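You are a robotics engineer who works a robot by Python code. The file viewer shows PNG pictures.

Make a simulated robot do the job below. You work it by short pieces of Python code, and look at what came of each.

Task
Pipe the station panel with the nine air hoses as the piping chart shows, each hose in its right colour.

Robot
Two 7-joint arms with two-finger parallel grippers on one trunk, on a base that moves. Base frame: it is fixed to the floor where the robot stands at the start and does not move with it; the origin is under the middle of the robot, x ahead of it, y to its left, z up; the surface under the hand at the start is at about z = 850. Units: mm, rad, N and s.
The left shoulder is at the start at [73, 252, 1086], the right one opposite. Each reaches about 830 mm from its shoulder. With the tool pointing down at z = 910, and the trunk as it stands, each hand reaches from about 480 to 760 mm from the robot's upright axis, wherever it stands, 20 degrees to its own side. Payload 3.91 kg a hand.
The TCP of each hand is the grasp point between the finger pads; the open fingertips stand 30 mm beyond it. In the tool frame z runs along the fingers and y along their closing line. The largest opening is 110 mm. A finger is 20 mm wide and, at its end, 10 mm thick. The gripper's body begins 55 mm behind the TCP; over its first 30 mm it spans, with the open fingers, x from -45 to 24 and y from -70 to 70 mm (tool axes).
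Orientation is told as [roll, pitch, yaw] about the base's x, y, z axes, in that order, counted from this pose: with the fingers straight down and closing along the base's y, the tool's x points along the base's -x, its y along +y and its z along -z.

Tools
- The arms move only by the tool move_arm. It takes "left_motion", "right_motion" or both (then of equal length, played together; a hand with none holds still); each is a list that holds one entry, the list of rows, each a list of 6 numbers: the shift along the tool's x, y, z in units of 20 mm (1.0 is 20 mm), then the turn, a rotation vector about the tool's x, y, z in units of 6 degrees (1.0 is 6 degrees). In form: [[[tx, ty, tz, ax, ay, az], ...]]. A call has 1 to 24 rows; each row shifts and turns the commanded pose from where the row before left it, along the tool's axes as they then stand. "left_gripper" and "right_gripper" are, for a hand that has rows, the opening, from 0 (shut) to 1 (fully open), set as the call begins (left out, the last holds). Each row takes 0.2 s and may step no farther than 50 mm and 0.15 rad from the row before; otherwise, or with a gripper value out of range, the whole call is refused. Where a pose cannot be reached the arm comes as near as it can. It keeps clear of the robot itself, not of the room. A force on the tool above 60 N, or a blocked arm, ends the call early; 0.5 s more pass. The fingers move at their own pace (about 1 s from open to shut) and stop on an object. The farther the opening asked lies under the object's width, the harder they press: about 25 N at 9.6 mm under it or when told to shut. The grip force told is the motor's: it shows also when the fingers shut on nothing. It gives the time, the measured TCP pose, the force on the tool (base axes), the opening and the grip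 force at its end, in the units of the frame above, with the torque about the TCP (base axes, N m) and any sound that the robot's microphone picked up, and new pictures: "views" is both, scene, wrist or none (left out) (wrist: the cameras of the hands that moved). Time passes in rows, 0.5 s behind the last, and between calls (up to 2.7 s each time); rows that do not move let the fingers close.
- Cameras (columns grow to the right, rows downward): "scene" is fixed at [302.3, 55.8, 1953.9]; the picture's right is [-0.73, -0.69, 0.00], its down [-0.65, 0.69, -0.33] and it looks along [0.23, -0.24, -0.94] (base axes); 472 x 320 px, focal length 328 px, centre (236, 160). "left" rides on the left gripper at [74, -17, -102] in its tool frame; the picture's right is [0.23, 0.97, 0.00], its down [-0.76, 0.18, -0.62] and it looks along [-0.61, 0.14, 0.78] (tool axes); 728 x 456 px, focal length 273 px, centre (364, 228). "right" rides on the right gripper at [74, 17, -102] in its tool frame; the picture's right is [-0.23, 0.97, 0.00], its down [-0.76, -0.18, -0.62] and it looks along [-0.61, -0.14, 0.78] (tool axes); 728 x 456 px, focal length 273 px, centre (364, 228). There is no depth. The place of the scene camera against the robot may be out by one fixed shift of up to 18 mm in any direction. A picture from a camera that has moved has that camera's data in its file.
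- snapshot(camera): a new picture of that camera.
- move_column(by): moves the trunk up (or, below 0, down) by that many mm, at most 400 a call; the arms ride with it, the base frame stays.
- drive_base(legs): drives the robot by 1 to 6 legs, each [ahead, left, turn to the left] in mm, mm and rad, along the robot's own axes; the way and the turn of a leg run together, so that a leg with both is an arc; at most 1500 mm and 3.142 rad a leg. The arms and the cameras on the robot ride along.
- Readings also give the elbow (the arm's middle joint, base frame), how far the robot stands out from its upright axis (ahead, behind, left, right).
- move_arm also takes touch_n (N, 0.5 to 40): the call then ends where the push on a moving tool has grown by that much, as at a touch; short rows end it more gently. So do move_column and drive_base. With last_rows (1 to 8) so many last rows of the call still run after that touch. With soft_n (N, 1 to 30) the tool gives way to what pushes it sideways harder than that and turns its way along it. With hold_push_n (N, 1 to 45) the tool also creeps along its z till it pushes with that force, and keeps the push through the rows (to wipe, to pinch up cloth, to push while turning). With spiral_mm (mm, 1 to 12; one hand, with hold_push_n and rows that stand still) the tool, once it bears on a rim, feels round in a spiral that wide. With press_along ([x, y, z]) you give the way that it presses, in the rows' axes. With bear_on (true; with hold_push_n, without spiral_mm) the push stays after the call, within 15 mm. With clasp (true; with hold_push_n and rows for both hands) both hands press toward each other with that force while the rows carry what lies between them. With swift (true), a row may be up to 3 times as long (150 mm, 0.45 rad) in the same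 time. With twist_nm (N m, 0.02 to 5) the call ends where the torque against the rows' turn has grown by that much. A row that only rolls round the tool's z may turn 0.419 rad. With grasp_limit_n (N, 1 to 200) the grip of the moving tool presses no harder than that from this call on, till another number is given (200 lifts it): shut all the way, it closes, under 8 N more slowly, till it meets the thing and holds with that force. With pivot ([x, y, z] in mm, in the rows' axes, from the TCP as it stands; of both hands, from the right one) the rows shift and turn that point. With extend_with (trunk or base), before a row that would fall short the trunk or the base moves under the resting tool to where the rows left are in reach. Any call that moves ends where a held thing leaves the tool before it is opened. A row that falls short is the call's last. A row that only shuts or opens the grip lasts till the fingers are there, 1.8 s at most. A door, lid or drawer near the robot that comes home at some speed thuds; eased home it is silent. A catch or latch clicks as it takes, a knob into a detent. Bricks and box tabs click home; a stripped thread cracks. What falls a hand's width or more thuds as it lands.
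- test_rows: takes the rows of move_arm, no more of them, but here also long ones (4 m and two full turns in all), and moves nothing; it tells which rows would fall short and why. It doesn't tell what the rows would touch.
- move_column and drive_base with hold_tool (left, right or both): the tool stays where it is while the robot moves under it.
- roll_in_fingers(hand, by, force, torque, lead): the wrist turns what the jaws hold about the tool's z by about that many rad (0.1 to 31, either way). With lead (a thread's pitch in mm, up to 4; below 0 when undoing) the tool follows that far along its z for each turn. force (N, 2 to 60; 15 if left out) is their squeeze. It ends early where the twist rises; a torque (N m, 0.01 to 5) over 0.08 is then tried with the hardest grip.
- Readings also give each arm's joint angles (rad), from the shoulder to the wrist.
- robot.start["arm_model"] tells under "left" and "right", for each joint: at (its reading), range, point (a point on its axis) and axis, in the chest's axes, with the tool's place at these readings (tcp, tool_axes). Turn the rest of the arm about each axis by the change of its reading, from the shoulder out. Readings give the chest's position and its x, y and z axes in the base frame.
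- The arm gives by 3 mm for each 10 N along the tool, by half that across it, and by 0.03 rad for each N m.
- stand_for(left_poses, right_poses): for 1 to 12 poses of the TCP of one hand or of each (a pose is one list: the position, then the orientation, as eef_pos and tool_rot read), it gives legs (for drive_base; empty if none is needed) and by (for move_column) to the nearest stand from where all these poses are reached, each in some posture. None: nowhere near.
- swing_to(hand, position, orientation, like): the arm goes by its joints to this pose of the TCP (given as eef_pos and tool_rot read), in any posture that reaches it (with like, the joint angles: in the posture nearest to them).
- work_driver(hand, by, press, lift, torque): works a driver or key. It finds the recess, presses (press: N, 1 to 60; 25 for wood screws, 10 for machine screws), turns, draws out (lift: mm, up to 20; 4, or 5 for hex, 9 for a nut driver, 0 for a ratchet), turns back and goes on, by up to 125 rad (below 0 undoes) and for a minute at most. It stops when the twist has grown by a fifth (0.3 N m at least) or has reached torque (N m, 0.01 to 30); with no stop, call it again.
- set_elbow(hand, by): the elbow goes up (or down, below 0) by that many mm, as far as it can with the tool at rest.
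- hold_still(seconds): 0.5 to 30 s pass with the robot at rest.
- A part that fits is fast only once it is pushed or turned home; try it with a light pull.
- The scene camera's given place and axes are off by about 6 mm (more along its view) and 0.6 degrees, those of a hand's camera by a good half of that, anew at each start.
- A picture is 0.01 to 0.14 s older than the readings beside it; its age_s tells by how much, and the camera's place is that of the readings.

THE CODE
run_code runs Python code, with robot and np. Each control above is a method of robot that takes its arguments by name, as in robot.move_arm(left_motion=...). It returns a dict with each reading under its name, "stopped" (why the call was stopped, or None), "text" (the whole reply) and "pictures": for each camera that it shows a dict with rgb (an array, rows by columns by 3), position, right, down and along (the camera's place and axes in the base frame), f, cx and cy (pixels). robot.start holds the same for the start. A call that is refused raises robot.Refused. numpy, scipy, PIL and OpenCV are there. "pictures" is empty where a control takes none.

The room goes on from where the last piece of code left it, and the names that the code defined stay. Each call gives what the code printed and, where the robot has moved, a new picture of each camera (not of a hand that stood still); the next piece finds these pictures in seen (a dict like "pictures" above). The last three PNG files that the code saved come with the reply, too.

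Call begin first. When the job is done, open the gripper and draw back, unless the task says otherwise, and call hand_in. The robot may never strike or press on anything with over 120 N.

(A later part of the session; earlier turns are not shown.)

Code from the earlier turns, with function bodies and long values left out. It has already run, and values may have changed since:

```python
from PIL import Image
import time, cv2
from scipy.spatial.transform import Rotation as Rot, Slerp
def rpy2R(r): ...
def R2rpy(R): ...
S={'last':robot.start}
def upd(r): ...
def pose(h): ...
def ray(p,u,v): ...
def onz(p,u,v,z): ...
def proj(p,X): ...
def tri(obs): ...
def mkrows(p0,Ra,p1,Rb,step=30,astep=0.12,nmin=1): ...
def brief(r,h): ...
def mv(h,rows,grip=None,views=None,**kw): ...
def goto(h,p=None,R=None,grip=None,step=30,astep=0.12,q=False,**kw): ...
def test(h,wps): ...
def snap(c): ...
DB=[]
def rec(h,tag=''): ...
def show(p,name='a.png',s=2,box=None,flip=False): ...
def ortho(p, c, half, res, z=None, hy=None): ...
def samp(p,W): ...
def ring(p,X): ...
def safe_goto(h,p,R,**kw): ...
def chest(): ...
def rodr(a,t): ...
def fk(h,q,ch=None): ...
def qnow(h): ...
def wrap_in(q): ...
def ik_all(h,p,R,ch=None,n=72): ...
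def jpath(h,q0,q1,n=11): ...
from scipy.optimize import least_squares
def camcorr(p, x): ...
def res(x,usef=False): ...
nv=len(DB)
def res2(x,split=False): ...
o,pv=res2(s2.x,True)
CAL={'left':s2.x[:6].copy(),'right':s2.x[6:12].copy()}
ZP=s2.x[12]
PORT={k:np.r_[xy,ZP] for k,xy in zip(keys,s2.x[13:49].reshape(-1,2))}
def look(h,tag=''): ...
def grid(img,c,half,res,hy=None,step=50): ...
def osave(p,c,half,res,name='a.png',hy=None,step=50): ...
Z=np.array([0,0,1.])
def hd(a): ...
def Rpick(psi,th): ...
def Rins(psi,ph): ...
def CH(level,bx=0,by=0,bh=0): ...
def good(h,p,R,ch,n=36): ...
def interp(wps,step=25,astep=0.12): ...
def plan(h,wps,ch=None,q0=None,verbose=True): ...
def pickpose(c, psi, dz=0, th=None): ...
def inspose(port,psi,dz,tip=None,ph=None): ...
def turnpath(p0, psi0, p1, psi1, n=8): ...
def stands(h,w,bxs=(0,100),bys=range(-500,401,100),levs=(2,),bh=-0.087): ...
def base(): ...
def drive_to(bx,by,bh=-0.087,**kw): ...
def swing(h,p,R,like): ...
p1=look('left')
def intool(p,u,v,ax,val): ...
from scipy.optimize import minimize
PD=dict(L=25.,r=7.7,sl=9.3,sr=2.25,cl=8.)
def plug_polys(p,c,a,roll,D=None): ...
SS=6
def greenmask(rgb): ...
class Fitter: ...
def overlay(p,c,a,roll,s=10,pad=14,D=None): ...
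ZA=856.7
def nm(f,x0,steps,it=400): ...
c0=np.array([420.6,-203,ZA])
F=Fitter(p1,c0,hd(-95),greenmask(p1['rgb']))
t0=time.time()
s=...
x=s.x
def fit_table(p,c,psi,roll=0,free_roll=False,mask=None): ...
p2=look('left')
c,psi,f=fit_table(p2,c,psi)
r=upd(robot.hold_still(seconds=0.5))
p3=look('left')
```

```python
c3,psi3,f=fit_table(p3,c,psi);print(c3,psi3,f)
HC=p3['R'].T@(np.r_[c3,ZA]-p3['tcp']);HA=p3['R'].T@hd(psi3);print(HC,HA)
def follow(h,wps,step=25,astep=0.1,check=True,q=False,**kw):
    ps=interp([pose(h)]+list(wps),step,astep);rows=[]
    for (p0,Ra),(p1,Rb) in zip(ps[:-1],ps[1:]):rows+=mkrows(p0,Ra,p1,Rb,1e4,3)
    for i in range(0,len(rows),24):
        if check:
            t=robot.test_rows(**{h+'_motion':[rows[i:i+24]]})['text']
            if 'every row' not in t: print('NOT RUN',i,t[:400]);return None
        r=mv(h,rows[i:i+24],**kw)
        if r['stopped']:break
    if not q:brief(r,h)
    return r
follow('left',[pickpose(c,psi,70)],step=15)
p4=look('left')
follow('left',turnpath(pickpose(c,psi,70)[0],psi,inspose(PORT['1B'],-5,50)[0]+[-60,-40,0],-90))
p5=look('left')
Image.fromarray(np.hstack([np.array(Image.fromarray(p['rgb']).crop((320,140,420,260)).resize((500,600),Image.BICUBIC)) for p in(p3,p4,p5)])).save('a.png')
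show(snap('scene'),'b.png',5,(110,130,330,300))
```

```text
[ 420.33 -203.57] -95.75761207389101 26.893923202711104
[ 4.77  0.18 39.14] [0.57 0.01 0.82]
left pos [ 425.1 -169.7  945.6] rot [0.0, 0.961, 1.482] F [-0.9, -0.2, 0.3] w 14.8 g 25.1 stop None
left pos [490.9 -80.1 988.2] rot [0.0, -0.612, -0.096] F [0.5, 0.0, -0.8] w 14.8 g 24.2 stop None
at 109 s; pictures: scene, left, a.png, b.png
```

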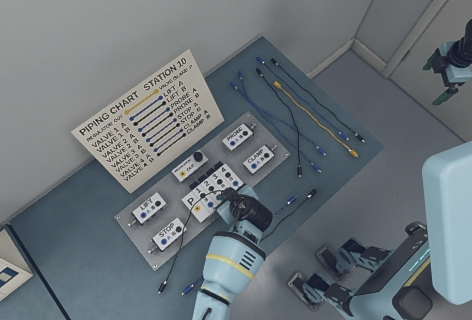

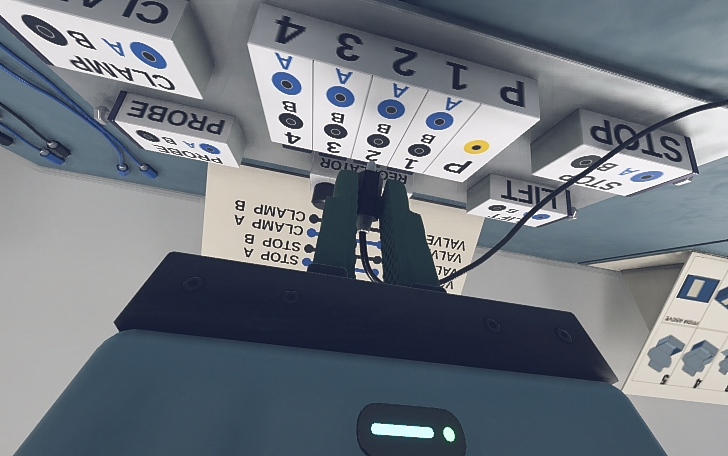

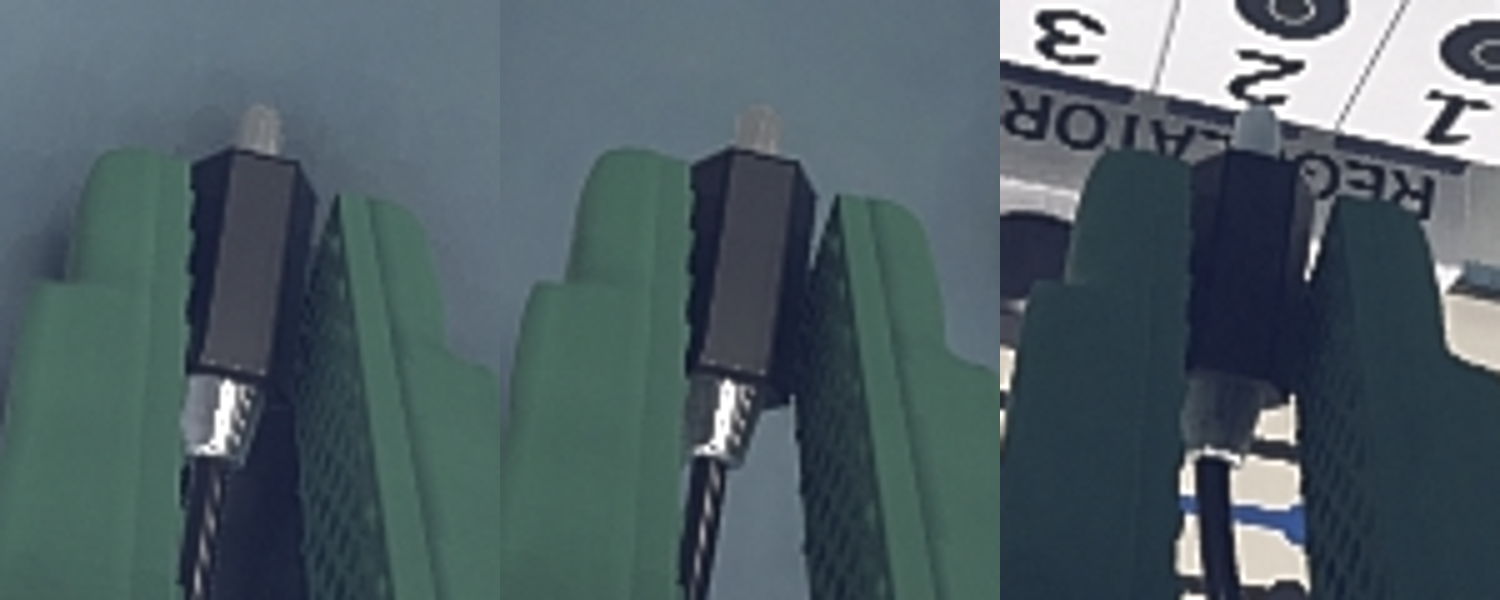

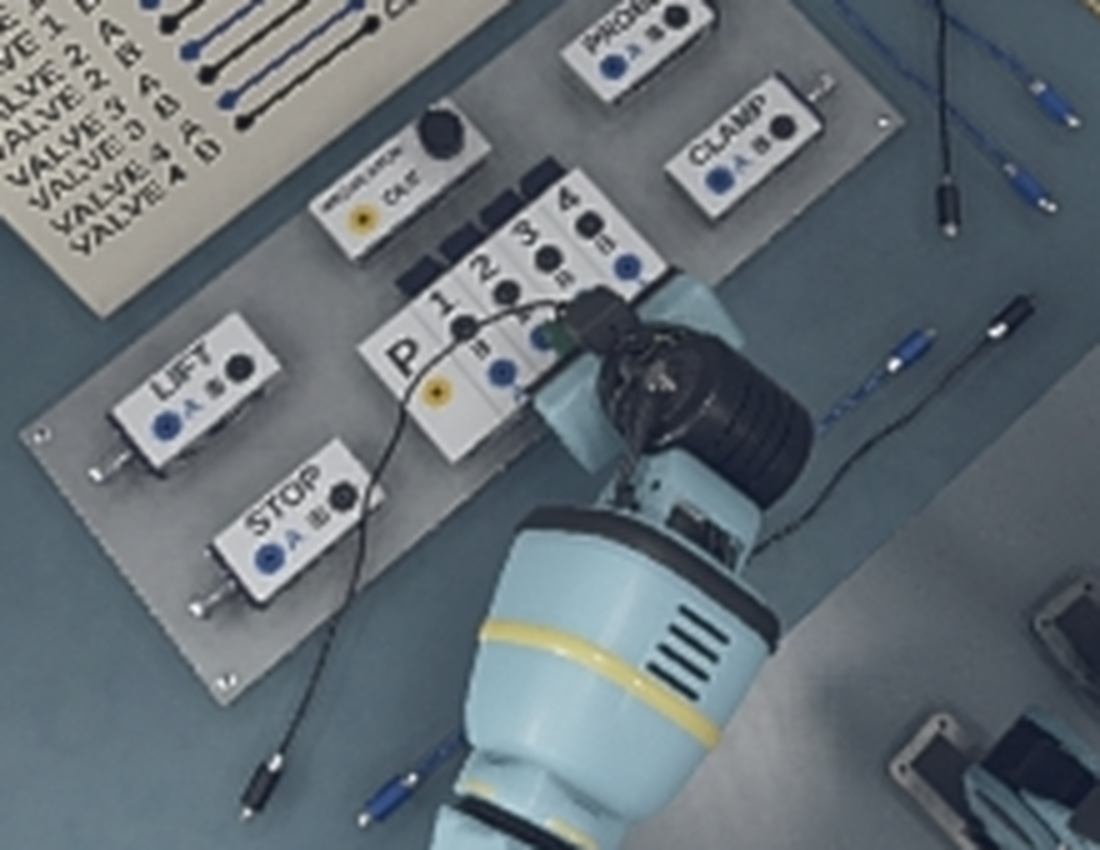

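```python
def locate(p,skip=(),verbose=True):
    # returns world offset d such that ports appear at PORT+d in the reading frame
    obs=[];d=np.zeros(3)
    for k in PORT:
        if k in skip:continue
        v=ring(p,PORT[k])
        if v:obs.append((k,v[0]))
    if not obs:
        print('no rings');return None
    def rs(x):
        q=dict(p);Q=Rot.from_rotvec(x[3:]).as_matrix()
        for k in('right','down','along'):q[k]=Q@p[k]
        return np.r_[np.concatenate([proj(q,PORT[k]+x[:3])-uv for k,uv in obs])/0.12,x[:3]/[2,2,1],x[3:]/0.002]
    s=least_squares(rs,np.zeros(6),loss='soft_l1',x_scale=[1,1,1,.002,.002,.002])
    if verbose:print('rings',[k for k,_ in obs],'d',s.x[:3],'rot',np.round(s.x[3:],4).tolist(),'rms',(rs(s.x)[:-6]*.12).std().round(2))
    return s.x
def portin(p,x,k):
    Q=Rot.from_rotvec(x[3:]).as_matrix()
    return p['position']+Q.T@(PORT[k]+x[:3]-p['position'])
def tipw(h): 
    p,R=pose(h);return p+R@TIP
HC[1]=0;TIP=HC+PD['sl']*np.array([HA[0],0,HA[2]])
PHI=np.degrees(np.arctan2(HA[0],HA[2]));print(TIP,PHI)
follow('left',[inspose(PORT['1B'],-5,40,TIP,PHI),inspose(PORT['1B'],-5,12,TIP,PHI)],step=12)
p6=look('left');x=locate(p6);print('port',portin(p6,x,'1B'),'tip',tipw('left'))
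def mark(p,pts,c,hw=60,s=6):
    uv=proj(p,c);u0,v0=(uv-hw).astype(int);im=np.array(Image.fromarray(p['rgb']).crop((u0,v0,u0+2*hw,v0+2*hw)).resize((2*hw*s,2*hw*s),Image.BICUBIC))
    for X in pts:
        q=(proj(p,X)-[u0,v0])*s;cv2.drawMarker(im,(int(q[0]),int(q[1])),(255,40,40),cv2.MARKER_CROSS,9,1)
    return im
t=tipw('left');Image.fromarray(mark(p6,[t,np.r_[t[:2],portin(p6,x,'1B')[2]]],t)).save('a.png')
```

```text
[10.16  0.   46.84] 34.93875588792789
left pos [551.1 -39.8 949.8] rot [-0.002, -0.61, -0.086] F [0.4, 0.6, -0.4] w 14.8 g 24.7 stop None
rings ['P', '1A', '1B', '2A', '2B', '3A', '3B', '4B', 'STOPB', '4A'] d [ 1.37 -0.18  1.05] rot [0.0015, 0.0006, 0.0013] rms 0.03
port [569.71 -41.63 893.68] tip [569.23 -41.58 905.29]
at 112 s; pictures: scene, left, a.png
```

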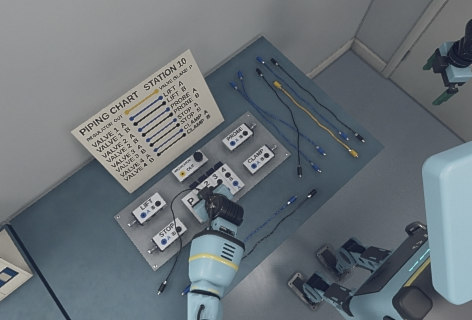

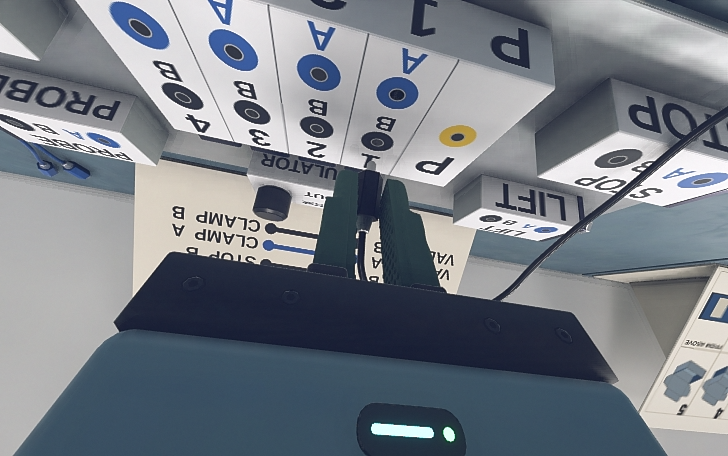

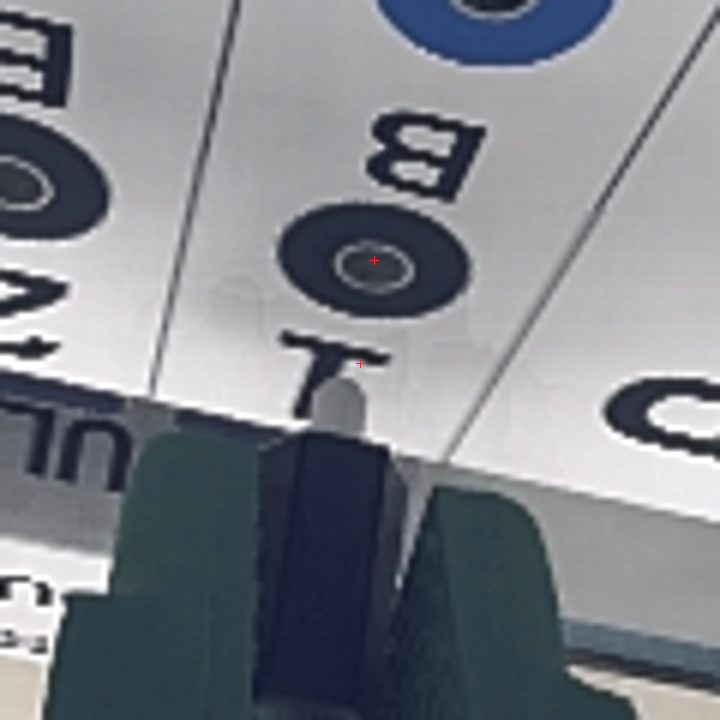

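```python
for p in(p2,p3,p4,p5,p6):print(p['R'].T@(p['position']-p['tcp']),p['R'].T@p['along'],proj(p,p['tcp']+p['R']@TIP))
Image.fromarray(np.hstack([overlay(p3,np.r_[c3,ZA],hd(psi3),0,s=6)])).save('a.png')
Image.fromarray(greenmask(p3['rgb'])[120:280,300:440].astype('u1')*255).resize((560,640)).save('b.png')
```

```text
[  77.96  -20.33 -101.98] [-0.61  0.14  0.78] [370.68 163.61]
[  77.51  -20.86 -102.67] [-0.61  0.14  0.78] [372.27 162.08]
[  76.52  -20.99 -101.63] [-0.61  0.14  0.78] [373.13 161.05]
[  75.71  -21.64 -101.66] [-0.61  0.14  0.78] [374.68 160.97]
[  74.71  -21.27 -101.5 ] [-0.61  0.14  0.78] [375.07 158.65]
at 112 s; pictures: a.png, b.png
```

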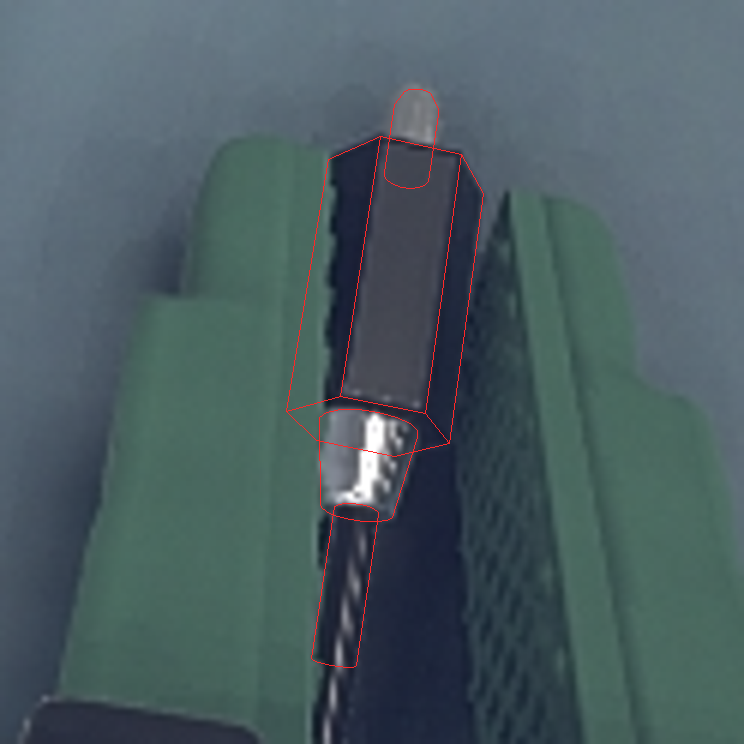

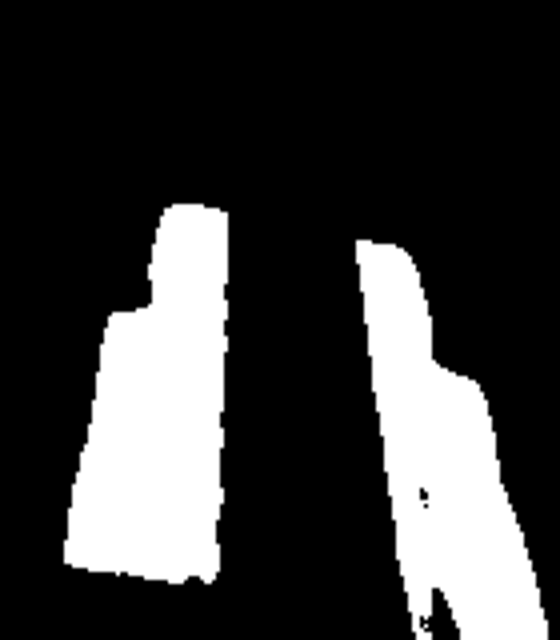

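```python
MNT={}
for h in('left','right'):
    L=[p for p in DB if p['hand']==h]
    A=np.array([p['R'].T@(p['position']-p['tcp']) for p in L]);Rm=Rot.from_matrix([p['R'].T@np.c_[p['right'],p['down'],p['along']] for p in L])
    print(h,len(L),A.mean(0),A.std(0),np.round((Rm*Rm.mean().inv()).as_rotvec().std(0),4).tolist())
    MNT[h]=(A.mean(0),Rm.mean().as_matrix())
# true camera pose by PnP against reported
e1=[];e2=[]
for i,p in enumerate(DB[:nv]):
    q=camcorr(p,CAL[p['hand']]);t=camcorr(p,CAL[p['hand']]+pv[i])
    e1.append(q['position']-t['position']);e2.append(p['tcp']+p['R']@(MNT[p['hand']][0]+CAL[p['hand']][:3])-t['position'])
e1=np.array(e1);e2=np.array(e2);print(e1.std(0),e2.std(0),[np.corrcoef(e1[:,i],e2[:,i])[0,1].round(2) for i in range(3)])
```

```text
left 18 [  74.1   -18.34 -101.15] [1.03 0.75 0.88] [0.0014, 0.0017, 0.0014]
right 15 [  73.35   17.2  -102.69] [0.66 0.77 0.55] [0.001, 0.0015, 0.0013]
[0.5  0.34 0.57] [0.7  0.51 0.48] [np.float64(-0.38), np.float64(-0.17), np.float64(-0.09)]
at 112 s; pictures: none, as the robot has not moved
```

```python
def consist(raw):
    h=raw['hand'];m,Rm=MNT[h];q=dict(raw)
    Rc=np.c_[raw['right'],raw['down'],raw['along']]
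    R=Rot.from_matrix([raw['R'],Rc@Rm.T]).mean().as_matrix()
    t=(raw['tcp']+raw['position']-R@m)/2
    q['R']=R;q['tcp']=t;q['position']=t+R@m;C=R@Rm;q['right'],q['down'],q['along']=C.T
    return camcorr(q,CAL[h])
def look(h,tag=''):
    p=rec(h,tag);p['q']=qnow(h);p['chest']=chest()
    return consist(p)
p2,p3,p4,p5,p6=[consist(p) for p in DB[-5:]]
c3,psi3,f=fit_table(p3,c,psi);HC=p3['R'].T@(np.r_[c3,ZA]-p3['tcp']);HA=p3['R'].T@hd(psi3);print(HC,HA)
c2,psi2,f=fit_table(p2,c,psi);print(p2['R'].T@(np.r_[c2,ZA]-p2['tcp']),p2['tcp'],p3['tcp'])
def fit_hand(p,hc,ha,roll=0,free=(1,1,1,1,1,1),pad=7):
    p=dict(p);p['ref']=p['R']@np.array([1.,0,0])
    def un(x):
        a=np.array([np.sin(np.radians(x[3])),np.tan(np.radians(x[4])),np.cos(np.radians(x[3]))]);return p['tcp']+p['R']@x[:3],p['R']@a/np.linalg.norm(a),np.radians(x[5])
    x0=np.r_[hc,np.degrees(np.arctan2(ha[0],ha[2])),0,roll];fr=np.array(free,bool)
    F=Fitter(p,*un(x0)[:2],cv2.dilate(greenmask(p['rgb']).astype('u1'),np.ones((3,3)))>0,pad=pad)
    def full(y):x=x0.copy();x[fr]=y;return x
    y=x0[fr]
    for it in range(2):
        s=nm(lambda y:F.cost(*un(full(y))),y,np.array([1,.5,1,3,1,4])[fr],500);y=s.x
    x=full(y);return x,s.fun,overlay(p,*un(x),s=5,pad=6)
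for p in(p3,p4):
    x,f,im=fit_hand(p,HC,HA);print(x,f)
TIP=HC+PD['sl']*HA;print(TIP)
x=locate(p6);P_=portin(p6,x,'1B');t=p6['tcp']+p6['R']@TIP;print(P_,t)
Image.fromarray(mark(p6,[t,np.r_[t[:2],P_[2]]],t)).save('a.png')
```

```text
[ 3.85 -0.26 38.98] [0.57 0.01 0.82]
[ 3.63  0.   38.4 ] [ 425.46 -170.14  875.78] [ 423.42 -169.1   875.86]
[ 3.55 -0.33 39.32 34.99  0.55  2.96] 25.731599457528194
[ 3.79 -0.37 38.87 35.03  0.57  1.77] 32.14441698838522
[ 9.23 -0.17 46.68]
rings ['P', '1A', '1B', '2A', '2B', '3A', '3B', '4B', 'STOPB', '4A', 'PROBEA'] d [0.51 0.07 0.87] rot [0.0012, 0.0007, 0.0] rms 0.03
[568.84 -41.17 893.52] [570.72 -42.06 906.09]
at 112 s; pictures: a.png
```

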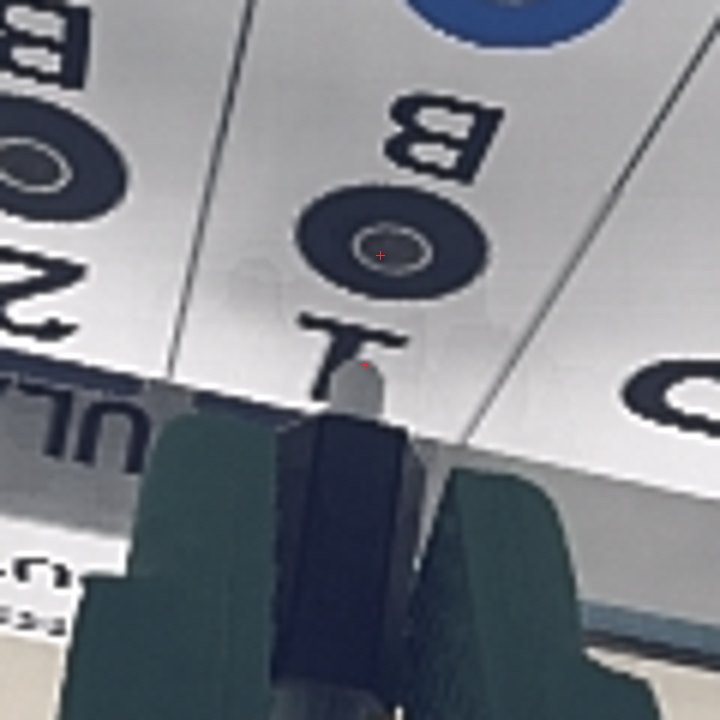

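```python
def rel(h,d,step=2.0,zeros=0,**kw):
    p,R=pose(h);rows=mkrows(p,R,p+np.array(d,float),R,step)+[[0.]*6]*zeros
    return mv(h,rows,**kw)
def sound(r): return [l for l in r['text'].split('\n') if 'sound' in l.lower() or 'click' in l.lower() or 'heard' in l.lower()]
rel('left',[-1.9,1.2,-9])
p7=look('left');x=locate(p7);P_=portin(p7,x,'1B');t=p7['tcp']+p7['R']@TIP;print(P_,t)
ims=[mark(p7,[t,np.r_[t[:2],P_[2]]],t,40,6)]
z0=t[2]-P_[2]
for i in range(7):
    r=rel('left',[0,0,-2],step=1,zeros=2,touch_n=10);z0-=2
    print(round(z0,1),r['left_eef_pos'],r['left_ft_force'],r.get('left_mean force'),r['stopped'],sound(r))
    if r['stopped']:break
p8=look('left');ims.append(mark(p8,[],p8['tcp']+p8['R']@TIP,40,6))
Image.fromarray(np.hstack(ims)).save('a.png')
```

```text
rings ['P', '1A', '1B', '2A', '2B', '3A', '3B', '4B', 'STOPA', 'STOPB', 'LIFTB', '4A', 'PROBEA', 'LIFTA'] d [ 0.22 -0.36 -0.45] rot [0.0004, -0.0003, 0.0] rms 0.04
[568.46 -41.52 892.07] [567.99 -41.46 895.9 ]
1.8 [548.8, -38.6, 937.6] [0.4, 0.7, 0.6] [0.16, 0.12, -0.12] None []
-0.2 [547.7, -38.9, 935.6] [0.2, 0.2, 1.2] [0.66, -0.45, 0.22] None []
-2.2 [548.0, -37.3, 935.3] [-0.5, 0.6, 2.4] [0.22, -0.04, 2.03] None []
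-4.2 [548.8, -38.1, 933.2] [0.5, 0.6, 4.6] [0.45, 0.23, 4.5] None []
-6.2 [547.7, -37.9, 932.3] [-1.4, 1.1, 5.6] [-0.06, 0.62, 5.21] None []
-8.2 [548.7, -38.2, 930.9] [-1.0, 0.5, 7.2] [-1.04, 1.33, 7.91] None []
-10.2 [547.3, -37.5, 930.2] [-1.4, 1.8, 10.6] [-1.28, 1.22, 10.38] None []
at 122 s; pictures: scene, left, a.png
```

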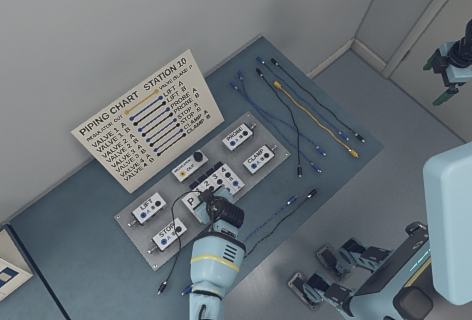

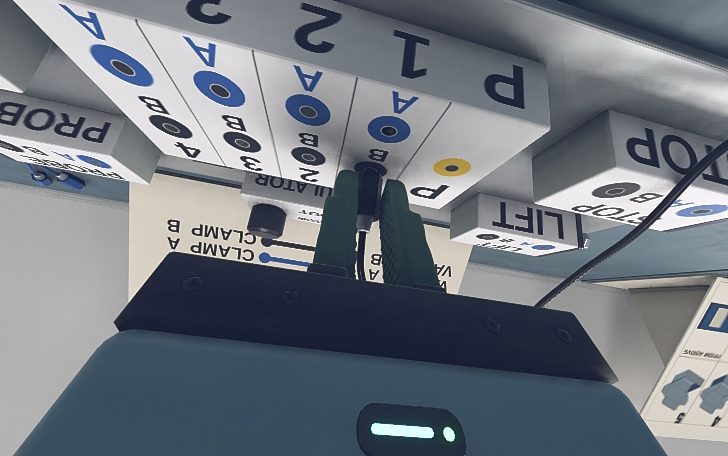

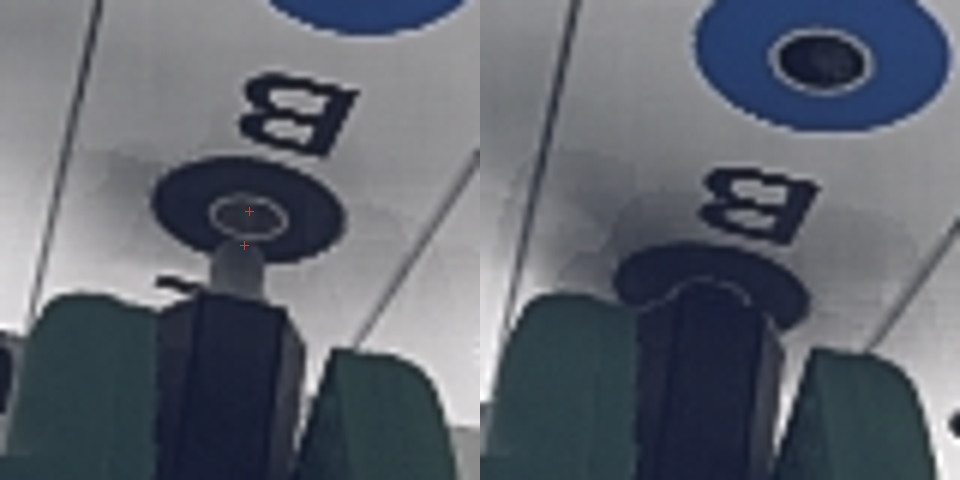

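```python
def depth(h,k,ver=False):
    p=look(h);x=locate(p,skip=(k,),verbose=ver)
    if x is None:return p,None
    return p,p['tcp']+p['R']@TIP-portin(p,x,k)
print(depth('left','1B')[1])
for i in range(7):
    r=rel('left',[0,0,-1.5],step=1,zeros=2);z0-=1.5
    p8,d=depth('left','1B')
    print(round(z0,1),d,r.get('left_mean force'),r['left_ft_torque'],r['left_gripper_width'],r['stopped'],sound(r),[k for k in r if k not in robot.start])
    if r['left_mean force'][2]>24:break
Image.fromarray(mark(p8,[],p8['tcp']+p8['R']@TIP,50,8)).save('a.png')
```

```text
[-0.4   0.63 -5.29]
-11.7 [-0.39  0.62 -5.44] [-1.33, 1.37, 11.65] [0.02, -0.21, 0.05] 14.8 None [] ['left_mean force', 'right_mean force', "left joints allow a turn about the tool's z of"]
-13.2 [-0.29  0.59 -8.55] [-0.67, 0.7, 8.92] [-0.02, -0.12, 0.03] 14.8 None ['heard: snap'] ['left_mean force', 'right_mean force', "left joints allow a turn about the tool's z of", 'heard']
-14.7 [-0.27  0.58 -9.39] [-1.45, 1.35, 9.8] [0.02, -0.1, -0.01] 14.8 None [] ['left_mean force', 'right_mean force', "left joints allow a turn about the tool's z of"]
-16.2 [-0.26  0.58 -9.41] [-0.81, 2.09, 11.47] [0.07, -0.11, 0.04] 14.8 None [] ['left_mean force', 'right_mean force', "left joints allow a turn about the tool's z of"]
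-17.7 [-0.24  0.55 -9.41] [-2.31, 1.74, 15.45] [0.06, -0.15, 0.06] 14.8 None [] ['left_mean force', 'right_mean force', "left joints allow a turn about the tool's z of"]
-19.2 [-0.2   0.53 -9.42] [-2.56, 2.04, 16.47] [0.09, -0.16, 0.04] 14.8 None [] ['left_mean force', 'right_mean force', "left joints allow a turn about the tool's z of"]
-20.7 [-0.1   0.5  -9.46] [-4.0, 3.08, 19.5] [0.06, -0.2, 0.06] 14.8 None [] ['left_mean force', 'right_mean force', "left joints allow a turn about the tool's z of"]
at 132 s; pictures: scene, left, a.png
```

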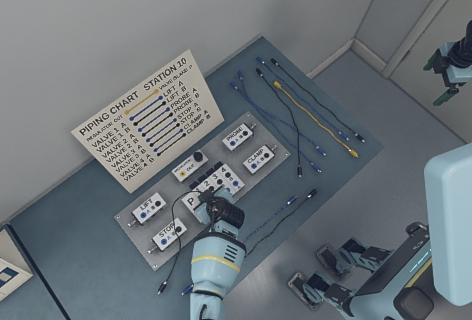

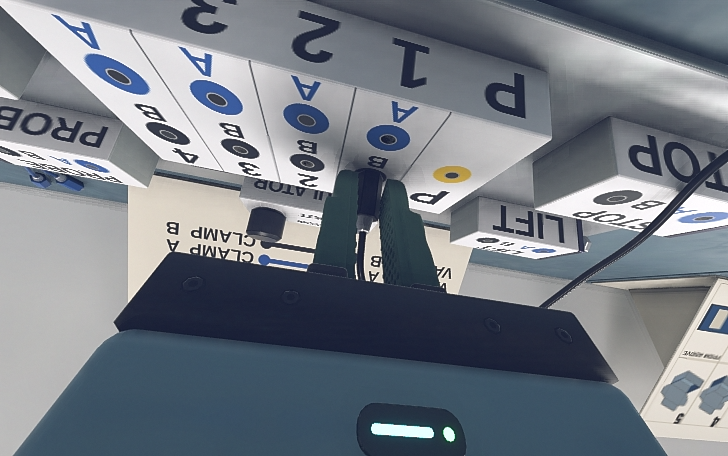

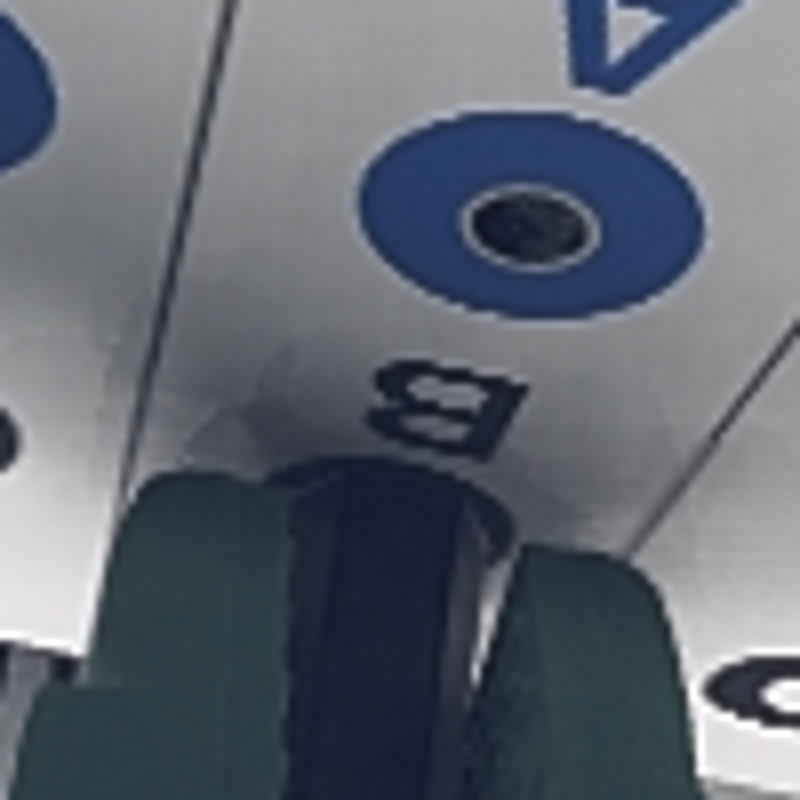

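```python
r=rel('left',[0,0,11],zeros=2);print(r['left_mean force'],depth('left','1B')[1])
r=rel('left',[0,0,3],zeros=2);print(r['left_mean force'],depth('left','1B')[1],sound(r))
r=rel('left',[0,0,-2.7],zeros=2);print(r['left_mean force'])
r=mv('left',[[0]*6],0.22);brief(r,'left')
p,R=pose('left')
follow('left',[(p-R[:,2]*45,R),(p-R[:,2]*110,R)],step=12)
p9=look('left');show(p9,'a.png',2,(100,0,728,300),flip=True)
show(snap('scene'),'b.png',5,(110,130,330,300))
```

```text
[0.45, -0.18, -1.95] [-0.18  0.5  -9.47]
[-0.67, -1.11, -8.83] [-0.22  0.53 -8.4 ] []
[-3.96, 0.85, -2.72]
left pos [548.3 -38.5 928. ] rot [-0.003, -0.604, -0.089] F [-0.3, -0.5, 0.3] w 24.7 g 0.1 stop None
left pos [ 486.3  -34.1 1016.5] rot [0.006, -0.61, -0.093] F [0.4, 0.2, 0.4] w 24.7 g 0.0 stop None
at 141 s; pictures: scene, left, a.png, b.png
```

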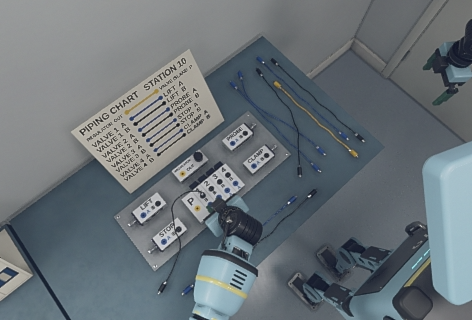

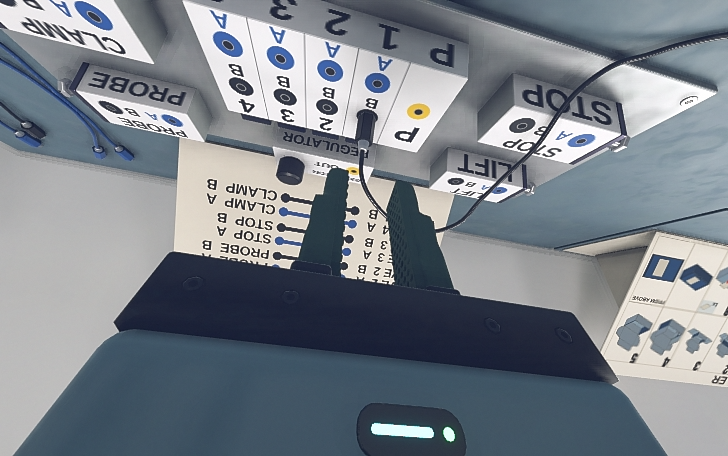

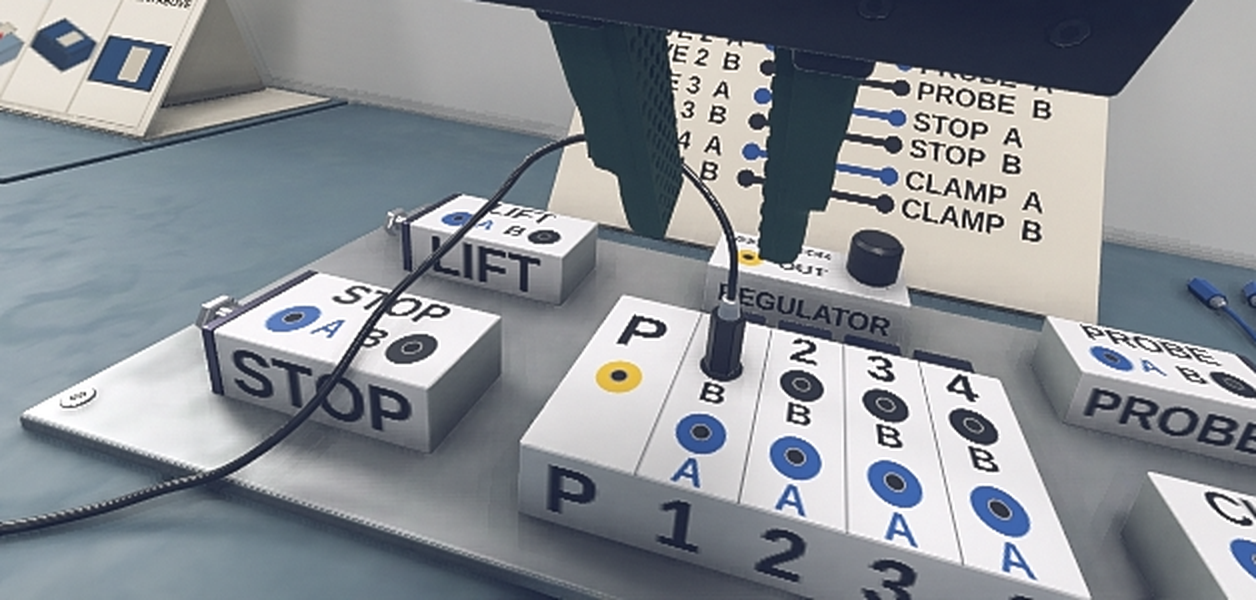

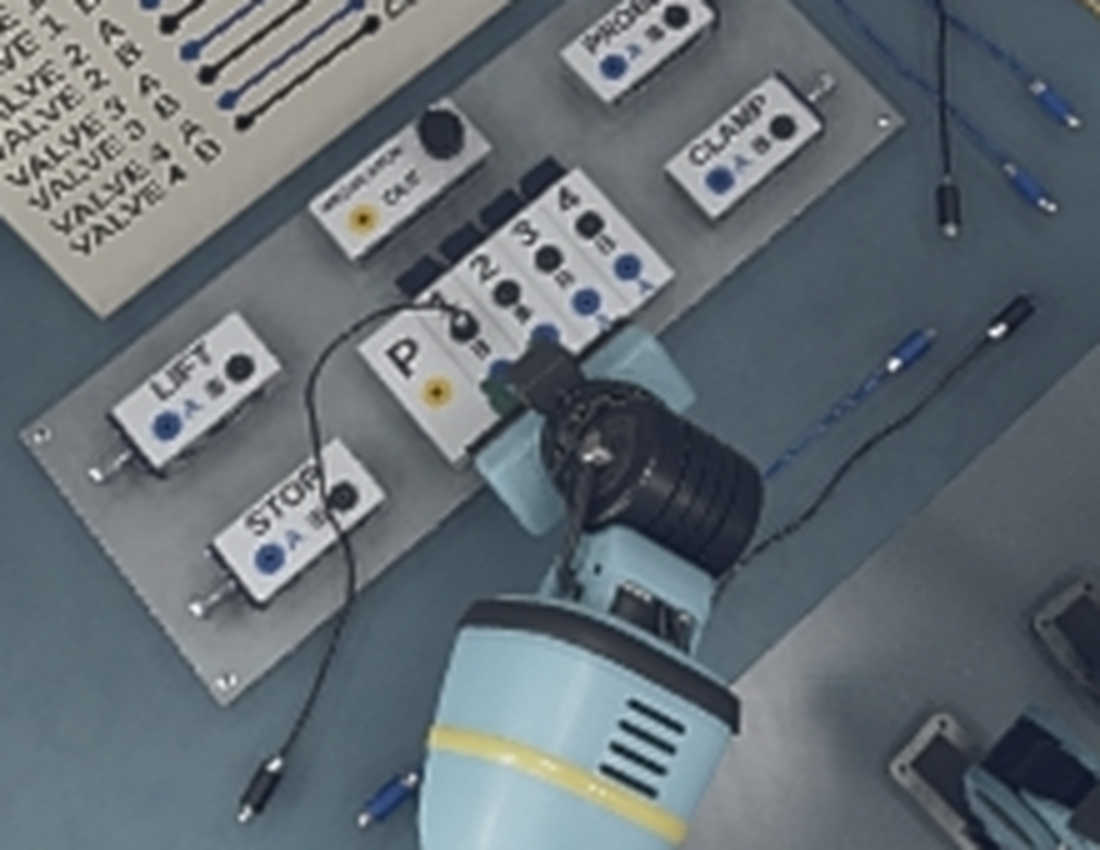

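```python
def fit_seated(p,k,x=None,s=6):
    x=locate(p,skip=(k,),verbose=False) if x is None else x
    P_=portin(p,x,k);q=dict(p);q['ref']=np.array([1.,0,0])
    F=Fitter(q,P_,-Z,cv2.dilate(greenmask(p['rgb']).astype('u1'),np.ones((3,3)))>0,pad=3)
    best=min((nm(lambda y:F.cost(P_+[0,0,y[0]],-Z,np.radians(y[1]),dict(PD,sl=2.1)),[0,r0],[1,8],100) for r0 in(0,20,40)),key=lambda s:s.fun)
    return best.x,overlay(q,P_+[0,0,best.x[0]],-Z,np.radians(best.x[1]),s=s,pad=4,D=dict(PD,sl=2.1))
y,im=fit_seated(p9,'1B',s=10);print(y);Image.fromarray(im[::-1,::-1]).save('a.png')
```

```text
[-2.13  7.56]
at 141 s; pictures: a.png
```

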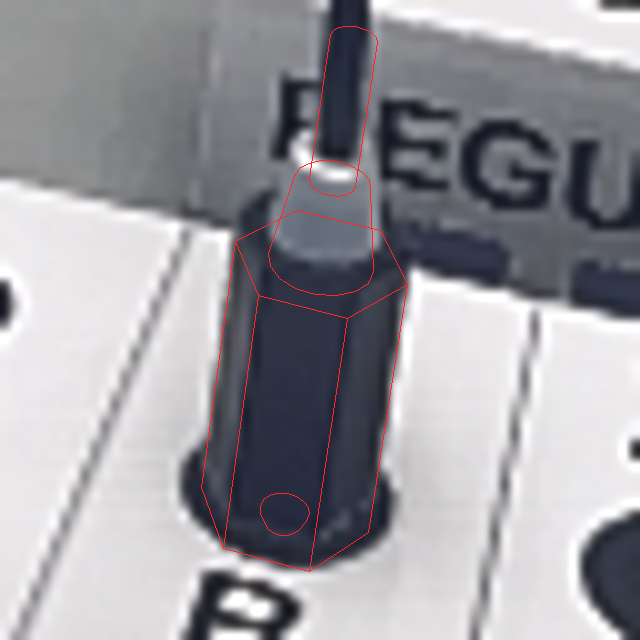

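```python
follow('left',[inspose(PORT['1B']+[0,0,0],-5,-7,TIP,PHI)],step=8,touch_n=6)
p,d=depth('left','1B');print(d)
rel('left',[-0.2-d[0],0.5-d[1],-8.4-d[2]],zeros=1)
p,d=depth('left','1B');print(d)
mv('left',[[0]*6],0);print(S['last']['left_gripper_width'])
for dz in(-4,-4,-2):
    r=rel('left',[0,0,dz],zeros=2,step=1);print(r['left_mean force'],depth('left','1B')[1],sound(r))
r=rel('left',[0,0,7],zeros=2);print(r['left_mean force'],depth('left','1B')[1])
r=mv('left',[[0]*6],0.22)
p,R=pose('left')
follow('left',[(p-R[:,2]*60,R)],step=12)
def ov_seated(p,k,dz=0,roll=5,s=8,x=None):
    x=locate(p,skip=(k,),verbose=False) if x is None else x
    q=dict(p);q['ref']=np.array([1.,0,0])
    return overlay(q,portin(p,x,k)+[0,0,dz],-Z,np.radians(roll),s=s,pad=4,D=dict(PD,sl=2.1))[::-1,::-1]
p10=look('left');Image.fromarray(ov_seated(p10,'1B')).save('a.png')
```

```text
left pos [549.8 -39.  929.1] rot [-0.005, -0.608, -0.087] F [-0.2, 0.8, 0.0] w 24.7 g 0.0 stop None
[ 0.03 -0.15 -6.71]
[-0.7   0.67 -8.77]
14.5
[-1.38, 1.11, 8.12] [-0.67  0.64 -8.75] []
[-1.9, 1.72, 11.37] [-0.61  0.63 -9.87] []
[-2.29, 2.28, 15.37] [-0.56  0.58 -9.86] []
[-0.26, 0.31, 2.36] [-0.64  0.59 -9.89]
left pos [512.5 -33.9 974.5] rot [-0.004, -0.613, -0.086] F [0.6, 0.6, -1.0] w 24.3 g 0.1 stop None
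at 157 s; pictures: scene, left, a.png
```

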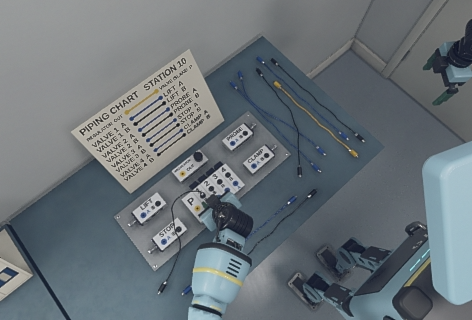

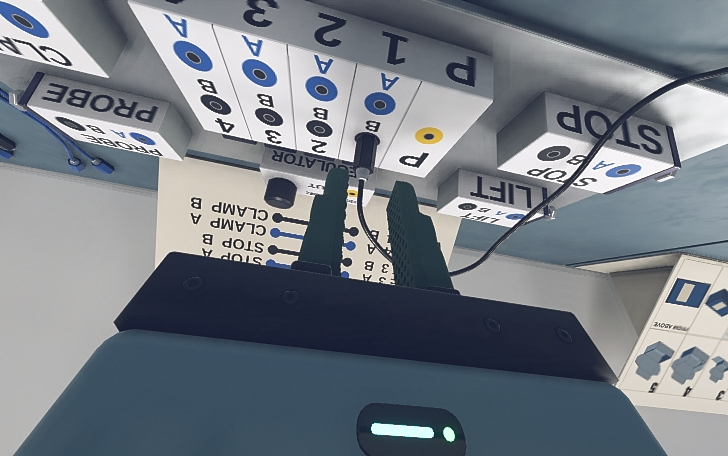

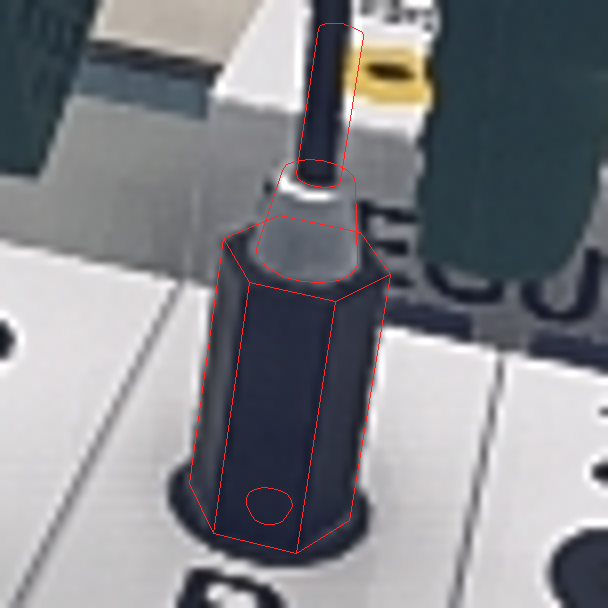

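```python
DONE={'1B':'K1'}
def bw(v):  # base-relative to world
    x,y,h=base();return rodr(Z,h)@np.array(v,float)+[x,y,0]
def align_table(h,c,psi,dz):
    p=look(h);c,psi,f=fit_table(p,c,psi)
    tp,R=pickpose(c,psi,dz);p0,Ra=pose(h)
    return p,c,psi,f
def move_from(h,p,tp,R,step=10,**kw):
    rows=mkrows(p['tcp'],p['R'],np.array(tp,float),R,step,0.06);return mv(h,rows,**kw)
def pick(h,c,psi,g=0.3):
    global TIP,PHI,HC,HA
    p=look(h);c,psi,f=fit_table(p,c,psi);print('fit',c,round(psi,1),round(f,1))
    ims=[overlay(p,np.r_[c,ZA],hd(psi),0,s=4)]
    r=move_from(h,p,*pickpose(c,psi,17),step=5,grip=g,touch_n=4)
    if r['stopped']:print('STOP',r['stopped']);return
    p=look(h);c,psi,f=fit_table(p,c,psi);print('fit',c,round(psi,1),round(f,1))
    r=move_from(h,p,*pickpose(c,psi,4),step=3,touch_n=4)
    if r['stopped']:print('STOP',r['stopped']);return
    r=rel(h,[0,0,-9],step=0.8,touch_n=3)
    p=look(h);c,psi,f=fit_table(p,c,psi);hc=p['R'].T@(np.r_[c,ZA]-p['tcp']);print('touch',bool(r['stopped']),'z',p['tcp'][2].round(1),'hc',hc,round(psi,1))
    if p['tcp'][2]>pickpose(c,psi)[0][2]+3:print('too high');return
    tp,R=pickpose(c,psi);tp[2]=p['tcp'][2]+0.3
    if np.linalg.norm(tp-p['tcp'])>1.2:move_from(h,p,tp,R,step=1)
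    r=mv(h,[[0]*6],0)
    p=look(h);c,psi,f=fit_table(p,c,psi);HC=p['R'].T@(np.r_[c,ZA]-p['tcp']);HA=p['R'].T@hd(psi)
    print('width',S['last'][h+'_gripper_width'],S['last'][h+'_finger_force'],'HC',HC,HA)
    r=rel(h,[0,0,35],step=8,touch_n=6)
    p=look(h);x,f,im=fit_hand(p,HC,HA);print('in hand',x,round(f,1),r['stopped']);ims.append(im)
    HC=(HC+x[:3])/2 if np.linalg.norm(HC-x[:3])<1.2 else x[:3]
    PHI=x[3];HA=np.array([np.sin(np.radians(PHI)),0,np.cos(np.radians(PHI))]);TIP=HC+PD['sl']*HA
    S['c'],S['psi']=c,psi
    tile(ims,'a.png');return True
def tile(ims,name):
    H=max(i.shape[0] for i in ims);Image.fromarray(np.hstack([np.pad(i,((0,H-i.shape[0]),(0,4),(0,0))) for i in ims])).save(name)
def taskpath(c,psi,k,yaw,up=90):
    pi=psi+180+yaw
    return [pickpose(c,psi,150),pickpose(c,psi)]+turnpath(pickpose(c,psi,up)[0],psi,inspose(PORT[k],pi,60)[0],yaw)+[inspose(PORT[k],pi,-9)]
p,R=pose('left');follow('left',[(p-R[:,2]*80+[0,0,60],R)])
c=[465.5,259.5];psi=85
for yaw in(0,28,60,90):
    w=taskpath(c,psi,'LIFTB',yaw);print(yaw)
    for h in('left','right'):print(h,stands(h,w,bys=range(-500,501,100))[:3])
```

```text
left pos [ 467.9  -30.1 1099. ] rot [-0.003, -0.612, -0.087] F [-0.6, -0.4, 1.3] w 24.3 g 0.0 stop None
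0
left [(np.float64(0.2), 2, 100, 100, [2.0, -0.0, -2.3, 1.8, 1.8, -1.7, 0.0]), (np.float64(0.18), 2, 100, 0, [2.0, 0.3, -2.3, 2.0, 1.6, -1.8, 0.0]), (np.float64(0.13), 2, 100, -100, [2.0, 0.6, -2.4, 2.1, 1.4, -1.8, -0.1])]
right [(np.float64(0.41), 2, 100, 500, [1.0, 1.3, -1.2, 2.0, -0.9, 0.9, -1.3]), (np.float64(0.37), 2, 100, 400, [1.0, 1.1, -1.2, 2.1, 1.9, -0.8, 2.2]), (np.float64(0.33), 2, 100, 300, [1.2, 0.9, -1.4, 2.1, -1.5, 0.7, -0.5])]
28
left [(np.float64(0.23), 2, 0, -200, [1.9, 0.8, -2.3, 1.7, 1.1, -1.8, -0.6]), (np.float64(0.2), 2, 0, 0, [2.0, 0.3, -2.3, 1.7, 1.5, -1.8, -0.3]), (np.float64(0.2), 2, 0, 100, [2.0, -0.0, -2.4, 1.5, 1.7, -1.8, -0.3])]
right [(np.float64(0.61), 2, 0, 500, [1.3, 1.1, -1.4, 1.7, -0.8, 1.0, -1.4]), (np.float64(0.56), 2, 0, 400, [1.3, 0.9, -1.5, 1.7, -1.0, 0.8, -1.1]), (np.float64(0.49), 2, 100, 500, [0.3, 0.8, -0.1, 2.0, -1.4, 1.5, -1.0])]
60
left [(np.float64(0.36), 2, 100, -400, [1.8, 1.5, -2.0, 1.8, 0.6, -1.6, -1.0]), (np.float64(0.32), 2, 0, -300, [0.7, 0.1, 0.4, 1.6, 2.2, 1.6, 0.8]), (np.float64(0.25), 2, 100, -500, [0.6, 1.5, -0.7, 1.5, 0.5, -1.4, -1.3])]
right [(np.float64(0.65), 2, 0, 500, [0.9, 1.0, -0.8, 1.7, 2.0, -1.2, 1.9]), (np.float64(0.64), 2, 0, 400, [1.2, 0.9, -1.3, 1.7, 2.1, -0.9, 2.1]), (np.float64(0.6), 2, 0, 300, [1.5, 0.7, -1.6, 1.7, 2.1, -0.6, 2.2])]
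90
left [(np.float64(0.56), 2, 100, -500, [0.8, 0.2, 1.0, 1.5, 2.3, 1.1, 0.4]), (np.float64(0.36), 2, 100, -400, [1.8, 1.5, -2.0, 1.8, 0.6, -1.6, -1.0]), (np.float64(0.32), 2, 0, -300, [0.7, 0.1, 0.4, 1.6, -1.0, -1.6, -2.3])]
right [(np.float64(0.65), 2, 0, 400, [1.2, 0.9, -1.3, 1.7, 2.1, -0.9, 2.1]), (np.float64(0.64), 2, 0, 300, [1.5, 0.7, -1.6, 1.7, 2.1, -0.6, 2.2]), (np.float64(0.63), 2, 0, 500, [0.9, 1.0, -0.8, 1.7, 2.0, -1.2, 1.9])]
at 159 s; pictures: scene, left
```

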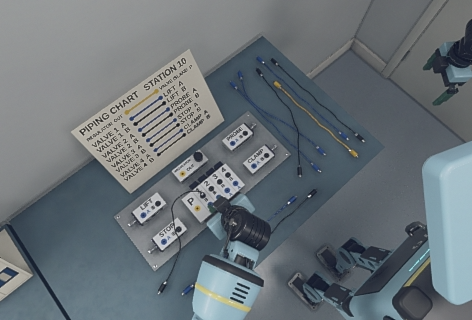

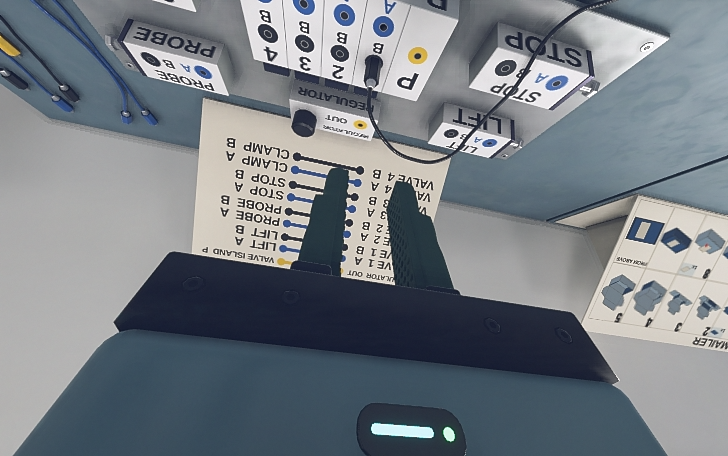

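```python
def park(h):
    sg=1 if h=='left' else -1
    p,R=pose(h);tp=bw([330,sg*430,1160])
    pb=rodr(Z,-base()[2])@(p-np.r_[base()[:2],0])
    if np.linalg.norm(p-tp)<60:return True
    wps=[]
    if p[2]<1130:wps.append((np.r_[p[:2],1150],R))
    r=follow(h,wps+[(tp,R)],step=40,q=True)
    if r is not None:return True
    if wps:follow(h,wps,step=40,q=True)
    R=rodr(Z,base()[2])@Rins(-sg*10,45)
    Q,m=good(h,tp,R,chest(),72);i=(np.abs(Q-qnow(h)).sum(1)-3*np.minimum(m,.4)).argmin()
    swing(h,tp,R,Q[i]);return True
def jcheck(h,q1):
    q0=qnow(h);lo=1e9
    for s in np.linspace(0,1,21):
        p,R,pts,_=fk(h,q0+(q1-q0)*s)
        for X in(p+30*R[:,2],p+R@[95,0,-102],p+R@[0,70,-60],p+R@[0,-70,-60]):
            lo=min(lo,X[2])
    return lo
def to_start(h,w,idx=0):
    o=plan(h,w)
    if not o:return False
    # same branch as now if good enough
    q=qnow(h);cand=[x for x in o if x[0]>min(0.35,o[0][0]-0.1)]
    cand.sort(key=lambda x:np.abs(x[1][0]-q).sum()-3*x[0]);qt=cand[idx][1][0]
    print('lowest on way',jcheck(h,qt).round())
    if jcheck(h,qt)<1040:print('too low');return False
    swing(h,*w[0],qt);return True
def taskpath(c,psi,k,yaw,up=90,high=260):
    pi=psi+180+yaw
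    return [pickpose(c,psi,high),pickpose(c,psi)]+turnpath(pickpose(c,psi,up)[0],psi,inspose(PORT[k],pi,60)[0],yaw)+[inspose(PORT[k],pi,-9)]
park('left');park('right')
drive_to(0,350)
w=taskpath(c,psi,'LIFTB',60)
if to_start('right',w):
    follow('right',[pickpose(c,psi,110)],grip=0.4)
    p=look('right');locate(p);osave(p,[c[0],c[1]-30,ZA],60,0.2,'a.png',hy=90,step=20)
```

```text
base [ 27.3  349.2   -0.09] None
0.64 [ 1.54  0.84 -1.43  1.81  2.14 -0.88  2.31] -> [ 1.37  0.36 -1.58  1.12  0.73 -1.23  1.49]
0.58 [ 1.35  0.8  -1.18  1.81 -1.15  1.   -0.75] -> [ 1.51  0.34 -1.86  1.12 -2.23  1.12 -1.54]
lowest on way 1082.0
right pos [ 461.2  223.9 1140.3] rot [0.012, 0.96, -1.65] F [0.3, 0.2, 0.1] w 109.7 g 0.1 stop None
[ 1.52  0.84 -1.38  1.82  2.11 -0.89  2.33]
right pos [464.3 224.2 985.9] rot [0.023, 0.96, -1.643] F [1.1, 0.2, 0.0] w 43.5 g 0.1 stop None
no rings
at 174 s; pictures: scene, right, left, a.png
```

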